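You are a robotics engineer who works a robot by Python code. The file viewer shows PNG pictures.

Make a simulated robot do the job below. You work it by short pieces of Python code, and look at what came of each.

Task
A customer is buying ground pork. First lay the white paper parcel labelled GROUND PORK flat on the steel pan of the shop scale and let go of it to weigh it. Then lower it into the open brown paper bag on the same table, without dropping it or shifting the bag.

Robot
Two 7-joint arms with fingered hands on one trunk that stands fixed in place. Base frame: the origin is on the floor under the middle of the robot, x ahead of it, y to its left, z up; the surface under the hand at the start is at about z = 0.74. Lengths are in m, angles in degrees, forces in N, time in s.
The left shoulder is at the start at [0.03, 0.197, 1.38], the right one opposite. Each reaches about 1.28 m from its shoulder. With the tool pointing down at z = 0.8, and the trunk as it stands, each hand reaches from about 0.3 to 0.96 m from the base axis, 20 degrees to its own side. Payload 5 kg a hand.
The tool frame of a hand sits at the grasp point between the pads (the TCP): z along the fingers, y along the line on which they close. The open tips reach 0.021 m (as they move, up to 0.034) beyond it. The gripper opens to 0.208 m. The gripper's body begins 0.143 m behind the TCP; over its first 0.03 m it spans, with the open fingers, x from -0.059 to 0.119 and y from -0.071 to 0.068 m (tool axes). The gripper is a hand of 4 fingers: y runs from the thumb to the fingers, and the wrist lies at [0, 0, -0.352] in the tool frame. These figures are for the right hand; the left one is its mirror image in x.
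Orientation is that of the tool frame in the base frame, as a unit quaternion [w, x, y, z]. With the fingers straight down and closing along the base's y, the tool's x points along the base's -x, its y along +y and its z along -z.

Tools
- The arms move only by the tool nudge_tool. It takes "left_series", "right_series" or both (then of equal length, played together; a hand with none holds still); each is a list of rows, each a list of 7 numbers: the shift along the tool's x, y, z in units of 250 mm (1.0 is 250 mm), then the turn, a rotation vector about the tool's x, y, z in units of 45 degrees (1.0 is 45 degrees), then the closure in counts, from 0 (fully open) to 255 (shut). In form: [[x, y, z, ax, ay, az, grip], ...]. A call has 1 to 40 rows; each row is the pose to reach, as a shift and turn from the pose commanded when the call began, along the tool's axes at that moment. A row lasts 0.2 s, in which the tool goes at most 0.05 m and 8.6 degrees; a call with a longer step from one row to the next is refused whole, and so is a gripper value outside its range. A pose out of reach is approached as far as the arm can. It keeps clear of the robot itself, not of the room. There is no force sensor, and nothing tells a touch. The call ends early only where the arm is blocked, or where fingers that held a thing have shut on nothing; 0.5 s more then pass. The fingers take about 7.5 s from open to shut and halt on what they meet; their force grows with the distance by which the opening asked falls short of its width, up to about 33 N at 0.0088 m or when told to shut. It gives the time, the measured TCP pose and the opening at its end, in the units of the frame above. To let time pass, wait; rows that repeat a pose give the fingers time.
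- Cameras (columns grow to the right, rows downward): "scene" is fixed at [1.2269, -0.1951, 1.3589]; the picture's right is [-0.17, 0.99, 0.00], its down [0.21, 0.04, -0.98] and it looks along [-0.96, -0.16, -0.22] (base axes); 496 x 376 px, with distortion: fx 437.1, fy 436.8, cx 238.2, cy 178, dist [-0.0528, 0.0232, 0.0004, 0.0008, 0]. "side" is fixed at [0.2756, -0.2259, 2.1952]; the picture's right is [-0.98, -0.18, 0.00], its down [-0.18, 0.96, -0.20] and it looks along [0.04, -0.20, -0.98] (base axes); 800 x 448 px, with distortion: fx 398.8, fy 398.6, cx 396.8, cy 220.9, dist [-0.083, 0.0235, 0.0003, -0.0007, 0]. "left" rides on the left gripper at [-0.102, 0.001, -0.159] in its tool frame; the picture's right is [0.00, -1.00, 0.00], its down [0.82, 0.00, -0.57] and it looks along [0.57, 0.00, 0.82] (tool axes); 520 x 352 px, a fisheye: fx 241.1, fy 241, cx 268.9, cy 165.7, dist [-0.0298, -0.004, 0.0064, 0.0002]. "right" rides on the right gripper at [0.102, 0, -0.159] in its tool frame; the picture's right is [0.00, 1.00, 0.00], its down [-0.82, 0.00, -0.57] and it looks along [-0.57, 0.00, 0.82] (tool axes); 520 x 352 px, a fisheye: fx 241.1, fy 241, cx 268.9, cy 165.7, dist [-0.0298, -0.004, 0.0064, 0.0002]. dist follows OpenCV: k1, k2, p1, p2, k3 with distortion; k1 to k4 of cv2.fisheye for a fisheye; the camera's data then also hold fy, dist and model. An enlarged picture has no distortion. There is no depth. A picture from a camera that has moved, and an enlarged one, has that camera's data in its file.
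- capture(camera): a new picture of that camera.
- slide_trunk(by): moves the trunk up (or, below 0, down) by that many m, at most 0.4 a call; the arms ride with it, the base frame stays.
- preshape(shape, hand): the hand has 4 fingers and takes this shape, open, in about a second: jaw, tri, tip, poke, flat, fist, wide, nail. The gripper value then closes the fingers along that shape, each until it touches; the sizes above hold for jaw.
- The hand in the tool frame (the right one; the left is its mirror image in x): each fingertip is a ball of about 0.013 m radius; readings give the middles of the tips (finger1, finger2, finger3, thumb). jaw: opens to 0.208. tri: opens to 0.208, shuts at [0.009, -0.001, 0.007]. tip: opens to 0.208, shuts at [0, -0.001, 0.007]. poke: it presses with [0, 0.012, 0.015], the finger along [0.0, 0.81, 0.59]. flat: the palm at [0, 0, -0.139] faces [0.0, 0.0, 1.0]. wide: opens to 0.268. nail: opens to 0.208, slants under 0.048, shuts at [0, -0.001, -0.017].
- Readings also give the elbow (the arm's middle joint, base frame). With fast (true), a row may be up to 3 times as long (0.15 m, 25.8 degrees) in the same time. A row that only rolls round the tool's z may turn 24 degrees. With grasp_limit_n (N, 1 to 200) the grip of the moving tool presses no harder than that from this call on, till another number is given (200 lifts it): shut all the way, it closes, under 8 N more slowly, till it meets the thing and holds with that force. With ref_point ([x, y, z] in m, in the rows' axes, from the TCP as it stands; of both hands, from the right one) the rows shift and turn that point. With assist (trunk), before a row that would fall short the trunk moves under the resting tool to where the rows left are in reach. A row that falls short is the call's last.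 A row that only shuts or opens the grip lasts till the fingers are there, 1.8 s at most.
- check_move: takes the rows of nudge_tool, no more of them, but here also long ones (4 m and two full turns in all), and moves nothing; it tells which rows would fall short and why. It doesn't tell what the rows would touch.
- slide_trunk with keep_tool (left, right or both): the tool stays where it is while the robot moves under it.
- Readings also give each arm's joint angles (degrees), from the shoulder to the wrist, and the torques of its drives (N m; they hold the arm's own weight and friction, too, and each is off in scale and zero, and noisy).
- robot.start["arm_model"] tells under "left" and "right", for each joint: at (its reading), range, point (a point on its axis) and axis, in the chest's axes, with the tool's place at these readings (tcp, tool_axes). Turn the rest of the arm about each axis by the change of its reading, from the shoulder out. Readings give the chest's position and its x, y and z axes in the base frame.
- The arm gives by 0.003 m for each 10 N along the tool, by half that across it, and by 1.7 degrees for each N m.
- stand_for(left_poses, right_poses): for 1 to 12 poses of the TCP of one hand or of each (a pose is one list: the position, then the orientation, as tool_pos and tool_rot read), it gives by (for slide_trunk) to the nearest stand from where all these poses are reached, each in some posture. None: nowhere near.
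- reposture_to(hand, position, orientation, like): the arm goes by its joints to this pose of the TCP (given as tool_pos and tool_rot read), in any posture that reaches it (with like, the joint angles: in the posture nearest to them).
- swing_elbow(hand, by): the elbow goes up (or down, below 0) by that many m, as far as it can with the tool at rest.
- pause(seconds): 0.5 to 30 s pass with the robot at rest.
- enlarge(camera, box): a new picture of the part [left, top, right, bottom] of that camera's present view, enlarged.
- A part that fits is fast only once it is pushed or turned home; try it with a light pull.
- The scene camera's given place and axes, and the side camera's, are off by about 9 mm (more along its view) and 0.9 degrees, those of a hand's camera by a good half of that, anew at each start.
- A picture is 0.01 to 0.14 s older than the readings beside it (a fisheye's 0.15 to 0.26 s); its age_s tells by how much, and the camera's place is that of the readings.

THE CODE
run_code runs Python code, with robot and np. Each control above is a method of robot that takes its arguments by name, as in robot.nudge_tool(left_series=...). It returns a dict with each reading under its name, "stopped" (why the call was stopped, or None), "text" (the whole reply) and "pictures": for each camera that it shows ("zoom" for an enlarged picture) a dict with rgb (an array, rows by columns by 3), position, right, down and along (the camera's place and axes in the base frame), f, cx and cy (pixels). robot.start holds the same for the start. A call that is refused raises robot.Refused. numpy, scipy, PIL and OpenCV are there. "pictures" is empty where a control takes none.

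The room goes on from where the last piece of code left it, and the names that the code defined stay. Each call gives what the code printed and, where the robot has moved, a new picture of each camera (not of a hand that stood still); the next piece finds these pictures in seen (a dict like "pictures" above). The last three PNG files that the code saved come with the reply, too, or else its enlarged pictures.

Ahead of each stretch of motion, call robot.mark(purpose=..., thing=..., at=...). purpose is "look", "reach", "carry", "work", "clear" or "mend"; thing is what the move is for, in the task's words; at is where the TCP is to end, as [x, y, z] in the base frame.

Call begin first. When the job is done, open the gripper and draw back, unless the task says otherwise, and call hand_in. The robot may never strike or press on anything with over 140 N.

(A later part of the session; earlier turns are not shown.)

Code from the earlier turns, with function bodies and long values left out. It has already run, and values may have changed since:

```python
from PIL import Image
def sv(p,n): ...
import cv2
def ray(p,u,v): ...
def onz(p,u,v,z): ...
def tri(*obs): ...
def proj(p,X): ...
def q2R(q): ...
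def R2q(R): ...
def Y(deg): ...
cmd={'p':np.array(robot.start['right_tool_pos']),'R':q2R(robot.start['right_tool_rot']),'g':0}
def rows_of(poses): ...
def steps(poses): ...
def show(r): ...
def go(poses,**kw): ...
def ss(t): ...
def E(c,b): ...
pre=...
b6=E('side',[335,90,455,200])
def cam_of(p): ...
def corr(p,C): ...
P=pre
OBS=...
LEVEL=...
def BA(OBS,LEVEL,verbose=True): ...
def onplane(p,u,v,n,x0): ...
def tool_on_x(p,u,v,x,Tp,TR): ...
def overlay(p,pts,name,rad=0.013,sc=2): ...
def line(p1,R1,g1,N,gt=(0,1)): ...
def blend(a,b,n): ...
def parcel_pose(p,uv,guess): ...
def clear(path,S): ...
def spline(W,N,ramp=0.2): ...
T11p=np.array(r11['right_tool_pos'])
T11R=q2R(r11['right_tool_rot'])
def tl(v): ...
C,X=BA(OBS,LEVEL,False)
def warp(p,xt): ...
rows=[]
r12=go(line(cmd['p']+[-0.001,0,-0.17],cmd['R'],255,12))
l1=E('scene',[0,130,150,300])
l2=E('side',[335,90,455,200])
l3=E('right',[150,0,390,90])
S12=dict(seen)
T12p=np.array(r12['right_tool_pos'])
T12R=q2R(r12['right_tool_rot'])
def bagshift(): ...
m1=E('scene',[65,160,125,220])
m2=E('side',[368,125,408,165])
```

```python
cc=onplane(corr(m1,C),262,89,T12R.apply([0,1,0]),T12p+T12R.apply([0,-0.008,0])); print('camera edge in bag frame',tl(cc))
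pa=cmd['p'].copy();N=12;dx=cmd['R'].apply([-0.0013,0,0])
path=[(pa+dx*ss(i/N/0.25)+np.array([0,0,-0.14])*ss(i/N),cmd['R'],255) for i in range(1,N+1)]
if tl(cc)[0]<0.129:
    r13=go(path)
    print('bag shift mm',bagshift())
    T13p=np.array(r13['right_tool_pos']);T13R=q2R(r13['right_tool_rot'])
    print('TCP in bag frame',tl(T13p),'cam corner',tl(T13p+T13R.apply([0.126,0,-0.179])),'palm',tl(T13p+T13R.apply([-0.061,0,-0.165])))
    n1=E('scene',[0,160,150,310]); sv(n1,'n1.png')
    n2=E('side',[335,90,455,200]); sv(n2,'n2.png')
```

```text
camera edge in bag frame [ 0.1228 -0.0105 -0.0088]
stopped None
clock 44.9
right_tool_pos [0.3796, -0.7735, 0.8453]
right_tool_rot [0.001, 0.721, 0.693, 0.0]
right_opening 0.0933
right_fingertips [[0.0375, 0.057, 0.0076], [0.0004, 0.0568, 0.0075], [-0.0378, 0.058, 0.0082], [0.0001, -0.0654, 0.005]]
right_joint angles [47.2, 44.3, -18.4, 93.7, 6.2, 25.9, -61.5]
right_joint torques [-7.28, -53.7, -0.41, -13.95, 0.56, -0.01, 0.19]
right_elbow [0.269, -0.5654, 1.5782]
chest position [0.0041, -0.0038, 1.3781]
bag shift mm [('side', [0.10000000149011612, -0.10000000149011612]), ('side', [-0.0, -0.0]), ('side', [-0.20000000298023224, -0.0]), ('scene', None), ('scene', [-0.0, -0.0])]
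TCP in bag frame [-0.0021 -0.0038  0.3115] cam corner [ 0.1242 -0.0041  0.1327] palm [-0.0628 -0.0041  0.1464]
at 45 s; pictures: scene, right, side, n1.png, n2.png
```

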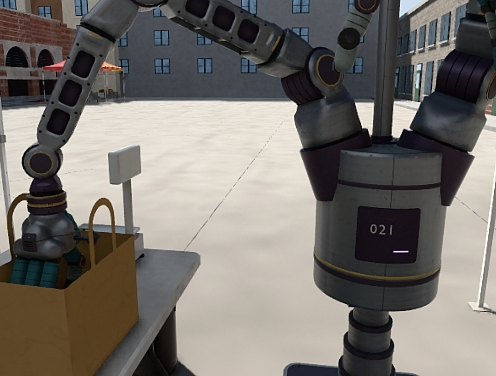

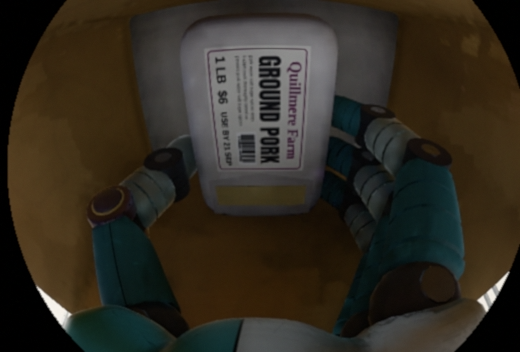

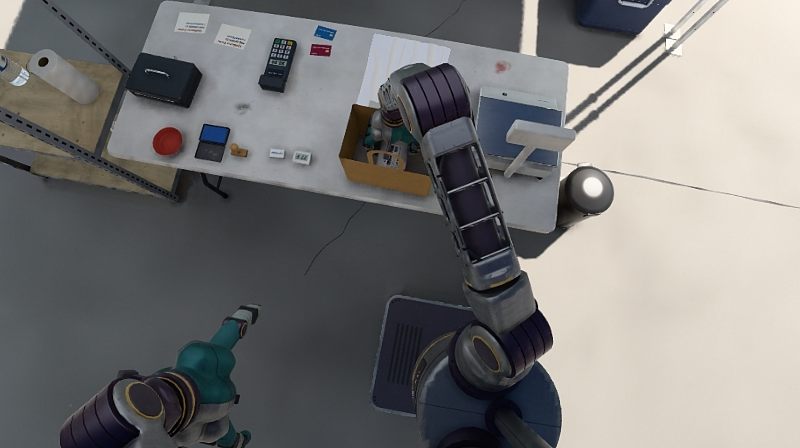

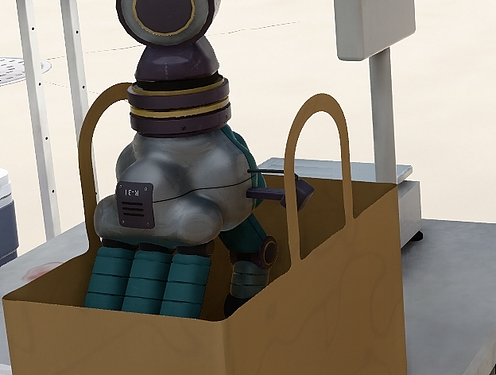

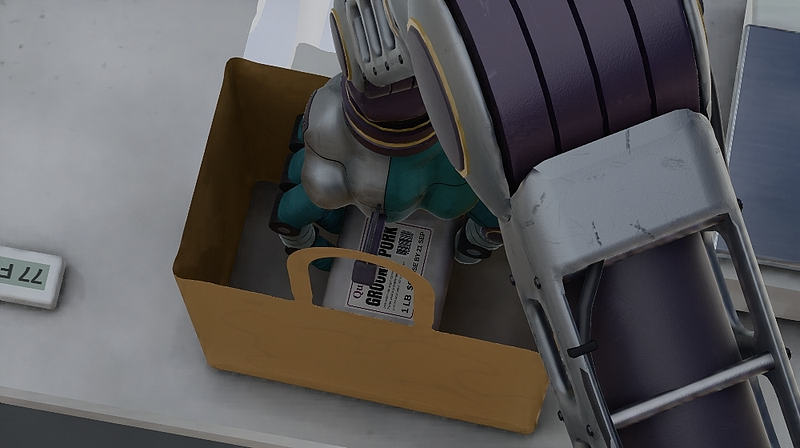

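```python
pa=cmd['p'].copy();N=11;dx=cmd['R'].apply([0.0028,0.001,0]);dz=0.7675-T13p[2]
path=[(pa+dx*ss(i/N/0.25)+np.array([0,0,dz])*ss(i/N),cmd['R'],255) for i in range(1,N+1)]
r14=go(path)
def rep(r):
    Tp=np.array(r['right_tool_pos']);TR=q2R(r['right_tool_rot'])
    print('bag shift mm',bagshift());print('cmd',cmd['p'],'TCP in bag frame',tl(Tp),'cam corner',tl(Tp+TR.apply([0.122,0,-0.179])),'palm',tl(Tp+TR.apply([-0.061,0,-0.165])))
rep(r14)
n1=E('scene',[0,160,150,310]); sv(n1,'n1.png')
n3=E('right',[130,20,410,280]); Image.fromarray(np.clip(n3['rgb']*1.8,0,255).astype(np.uint8)).save('n3.png')
```

```text
stopped None
clock 47.6
right_tool_pos [0.382, -0.7708, 0.769]
right_tool_rot [0.0, 0.721, 0.693, 0.001]
right_opening 0.0933
right_fingertips [[0.0375, 0.057, 0.0076], [0.0004, 0.0568, 0.0075], [-0.0378, 0.058, 0.0082], [0.0001, -0.0654, 0.005]]
right_joint angles [49.8, 52.1, -16.3, 89.4, 6.7, 22.3, -61.6]
right_joint torques [-7.35, -54.3, -0.45, -13.55, 0.57, -0.02, 0.24]
right_elbow [0.2791, -0.5858, 1.518]
chest position [0.0042, -0.0037, 1.3781]
bag shift mm [('side', [0.0, -0.20000000298023224]), ('side', [-0.0, -0.0]), ('side', [-2.5999999046325684, 0.699999988079071]), ('scene', None), ('scene', [-0.0, -0.0])]
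cmd [ 0.3831 -0.7695  0.7702] TCP in bag frame [ 0.0007 -0.0015  0.3878] cam corner [ 0.1225 -0.0018  0.2086] palm [-0.0605 -0.0018  0.2229]
at 48 s; pictures: scene, right, side, n1.png, n3.png
```

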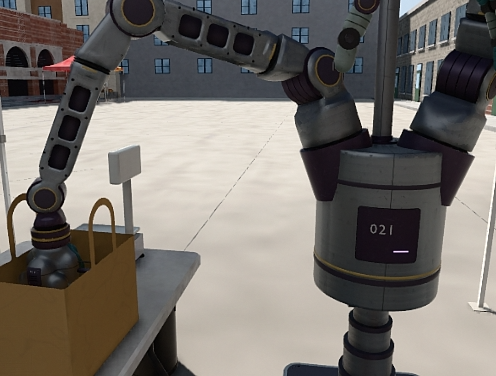

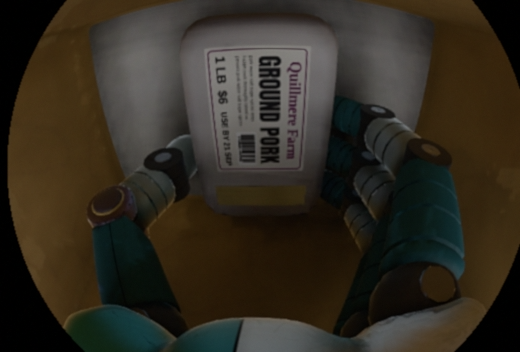

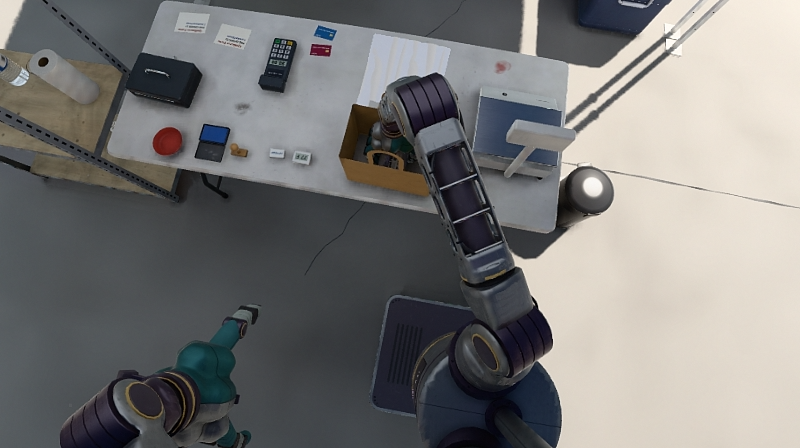

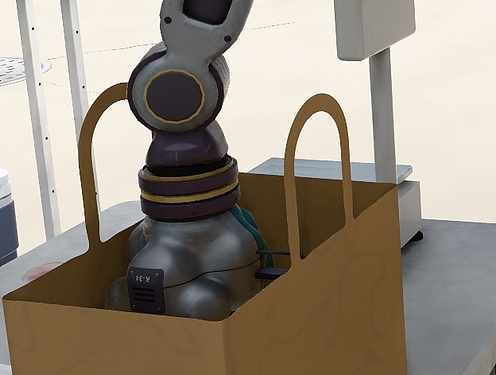

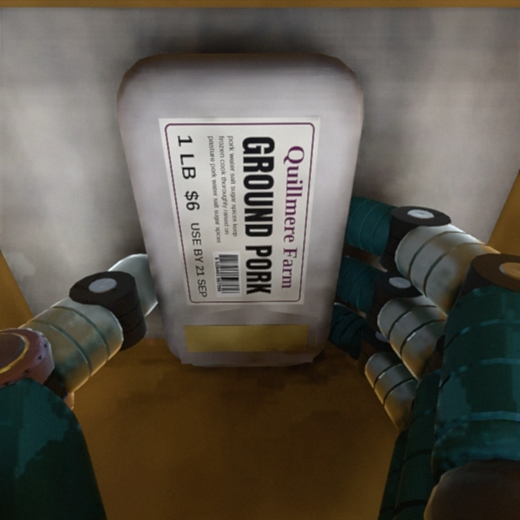

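```python
r15=go(line(cmd['p']+[0,0,-0.003],cmd['R'],255,2)); rep(r15)
```

```text
stopped None
clock 48.1
right_tool_pos [0.3818, -0.7709, 0.7686]
right_tool_rot [0.001, 0.722, 0.692, 0.003]
right_opening 0.0933
right_fingertips [[0.0375, 0.057, 0.0076], [0.0004, 0.0568, 0.0075], [-0.0378, 0.058, 0.0082], [0.0001, -0.0654, 0.005]]
right_joint angles [50.0, 52.1, -16.2, 89.3, 6.7, 22.3, -61.6]
right_joint torques [-6.7, -51.36, 0.04, -12.96, 0.39, -0.4, 0.1]
right_elbow [0.2781, -0.5867, 1.5173]
chest position [0.004, -0.0034, 1.3781]
bag shift mm [('side', [0.10000000149011612, -0.10000000149011612]), ('side', [0.0, -0.0]), ('side', [-2.299999952316284, 0.699999988079071]), ('scene', None), ('scene', [-0.0, -0.0])]
cmd [ 0.3831 -0.7695  0.7672] TCP in bag frame [ 0.0006 -0.0017  0.3882] cam corner [ 0.1221 -0.0024  0.2088] palm [-0.0609 -0.0028  0.2234]
at 48 s; pictures: scene, side, 111_zoom.png, 112_zoom.png
```

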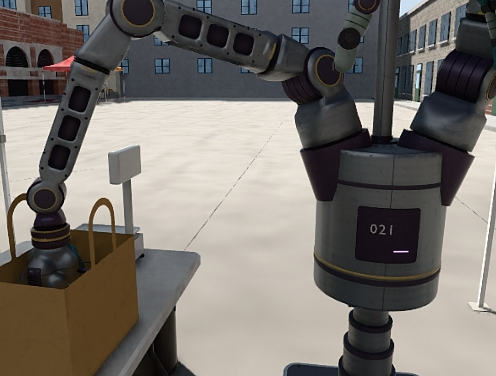

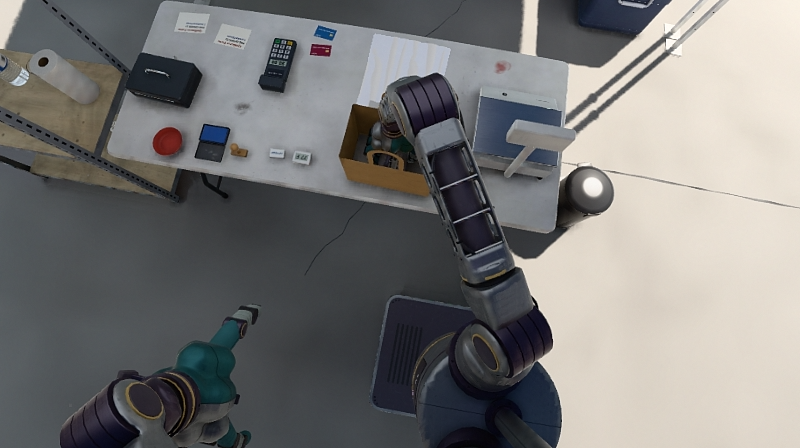

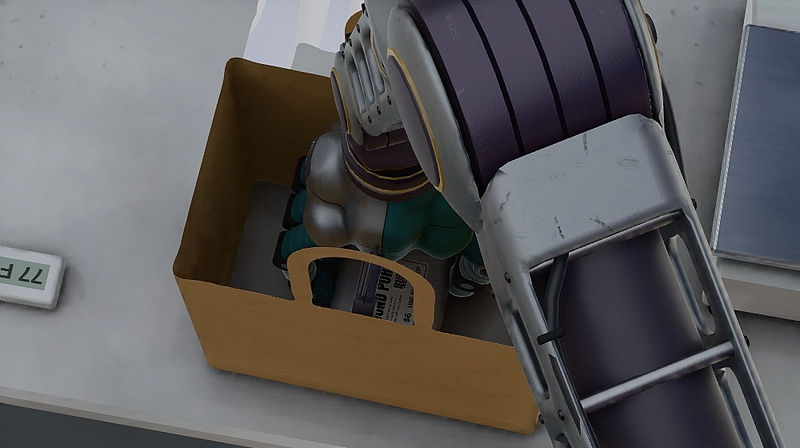

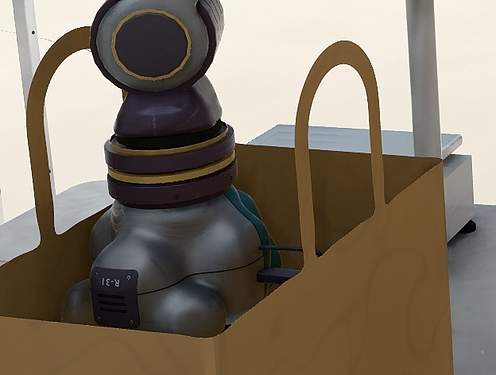

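```python
robot.mark(purpose='clear',thing='GROUND PORK parcel in the brown paper bag',at=[0.382,-0.771,1.22])
r16=go([(cmd['p'],cmd['R'],85)]); rep(r16)
n3=E('right',[130,20,410,280]); Image.fromarray(np.clip(n3['rgb']*1.8,0,255).astype(np.uint8)).save('n3.png')
```

```text
stopped None
clock 49.9
right_tool_pos [0.382, -0.7701, 0.766]
right_tool_rot [0.0, 0.722, 0.692, 0.003]
right_opening 0.1363
right_fingertips [[0.0375, 0.0819, 0.0081], [0.0, 0.0826, 0.0091], [-0.0373, 0.0827, 0.0081], [-0.0001, -0.084, 0.007]]
right_joint angles [50.1, 52.5, -16.1, 89.0, 6.7, 22.4, -61.7]
right_joint torques [-7.22, -51.7, 0.14, -12.72, 0.5, -0.2, 0.18]
right_elbow [0.2792, -0.5815, 1.5144]
chest position [0.004, -0.0035, 1.3781]
bag shift mm [('side', [0.10000000149011612, -0.0]), ('side', [0.10000000149011612, 0.10000000149011612]), ('side', [-2.0, 0.699999988079071]), ('scene', None), ('scene', [-0.0, -0.10000000149011612])]
cmd [ 0.3831 -0.7695  0.7672] TCP in bag frame [ 0.0014 -0.0016  0.3908] cam corner [ 0.1227 -0.002   0.2113] palm [-0.0603 -0.0024  0.2261]
at 50 s; pictures: scene, right, side, n3.png
```

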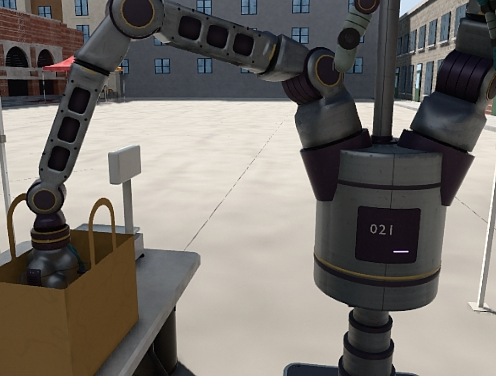

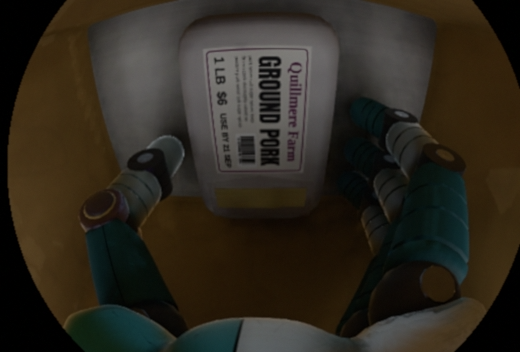

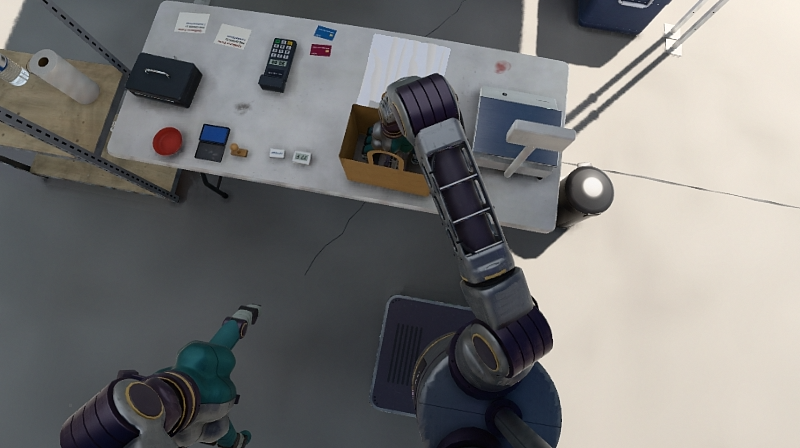

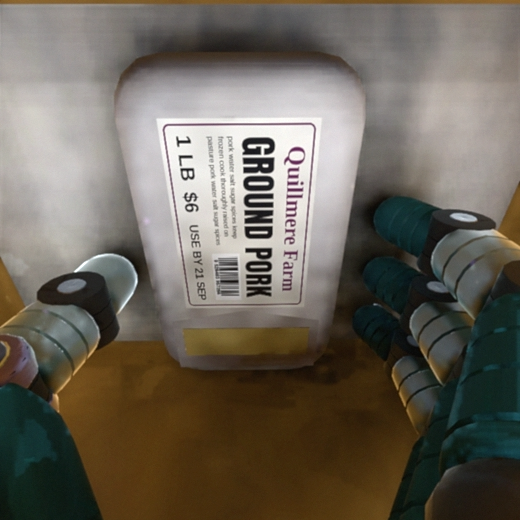

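```python
pa=cmd['p'].copy();N=30;path=[]
for i,p in enumerate(spline([pa,pa+[0,-0.0005,0.2],pa+[0,-0.0005,0.47]],N,0.22)):
    path.append((p,cmd['R'],85*(1-ss((i-17)/12))))
print(steps(path),path[17][0])
r17=go(path); rep(r17)
d1=E('side',[335,90,455,200]); d2=E('scene',[0,185,150,300]); d4=E('right',[150,0,380,130]); d5=E('side',[462,80,580,185])
blend(d2,pre['c_bag'],'o2.png'); sv(d1,'d1.png'); sv(d4,'d4.png')
```

```text
(np.float64(0.019819330925688217), np.float64(0.0)) [ 0.3831 -0.77    1.0617]
stopped None
clock 56.4
right_tool_pos [0.3828, -0.7707, 1.237]
right_tool_rot [-0.002, 0.722, 0.692, -0.002]
right_opening 0.2068
right_fingertips [[0.0372, 0.1164, 0.0081], [0.0004, 0.1157, 0.0079], [-0.0377, 0.1173, 0.0096], [0.0007, -0.1196, 0.0061]]
right_joint angles [30.4, 13.1, -27.2, 92.0, -6.0, 59.6, -51.4]
right_joint torques [-5.8, -36.94, 2.55, -22.13, 0.53, -0.09, 0.26]
right_elbow [0.1458, -0.4393, 1.7774]
chest position [0.0036, -0.0034, 1.3793]
bag shift mm [('side', [0.20000000298023224, -0.0]), ('side', [0.10000000149011612, 0.10000000149011612]), ('side', [-0.10000000149011612, -0.10000000149011612]), ('scene', None), ('scene', [-0.0, -0.10000000149011612])]
cmd [ 0.3831 -0.77    1.2372] TCP in bag frame [ 0.0009 -0.0007 -0.0802] cam corner [ 0.1229  0.0006 -0.2592] palm [-0.0601  0.     -0.2452]
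at 56 s; pictures: scene, right, side, o2.png, d1.png, d4.png
```

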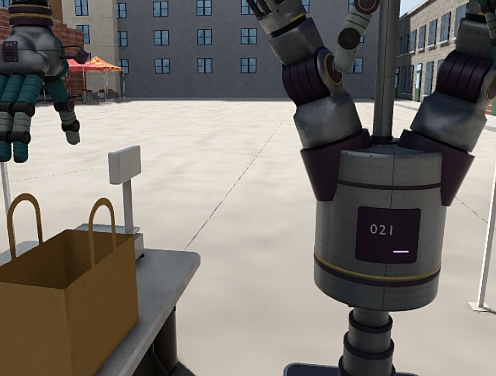

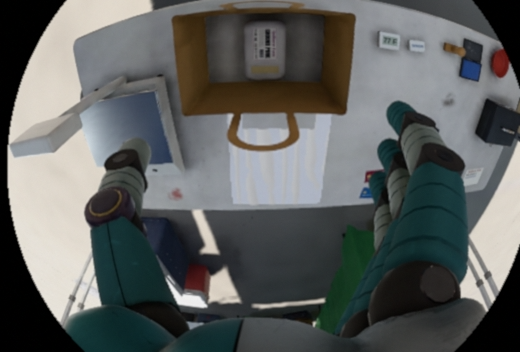

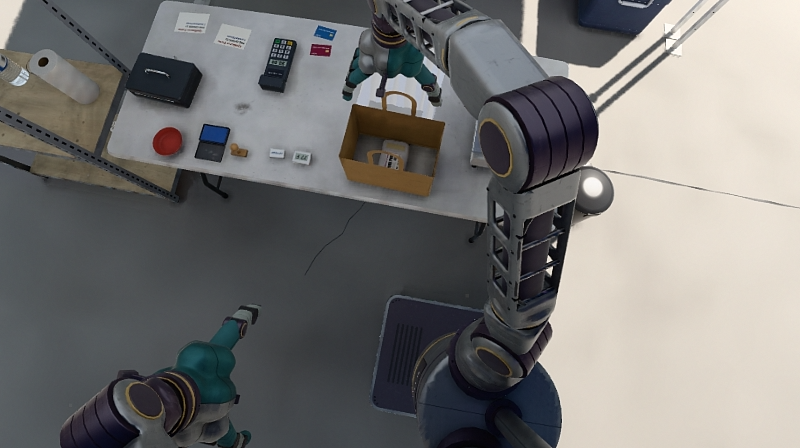

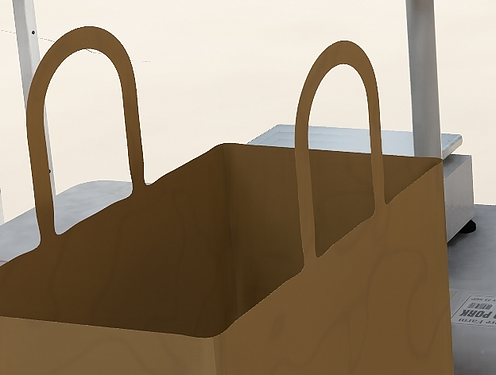

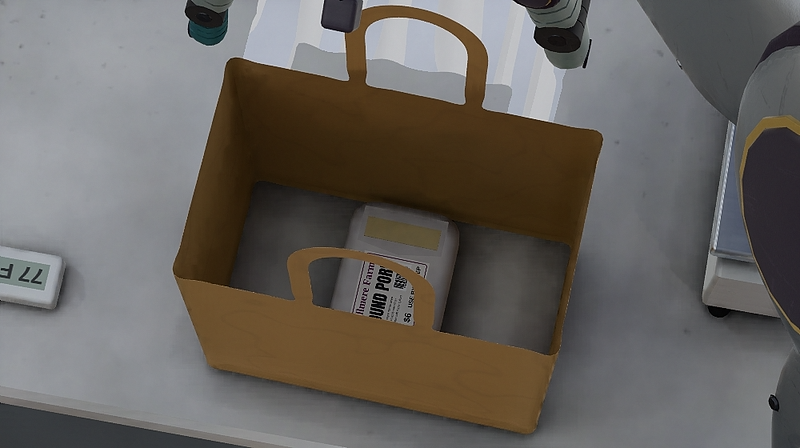

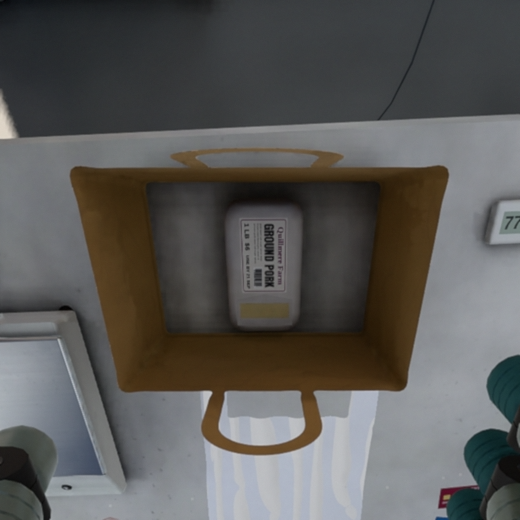

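Request:
hand_in()

```text
Handed in.
```

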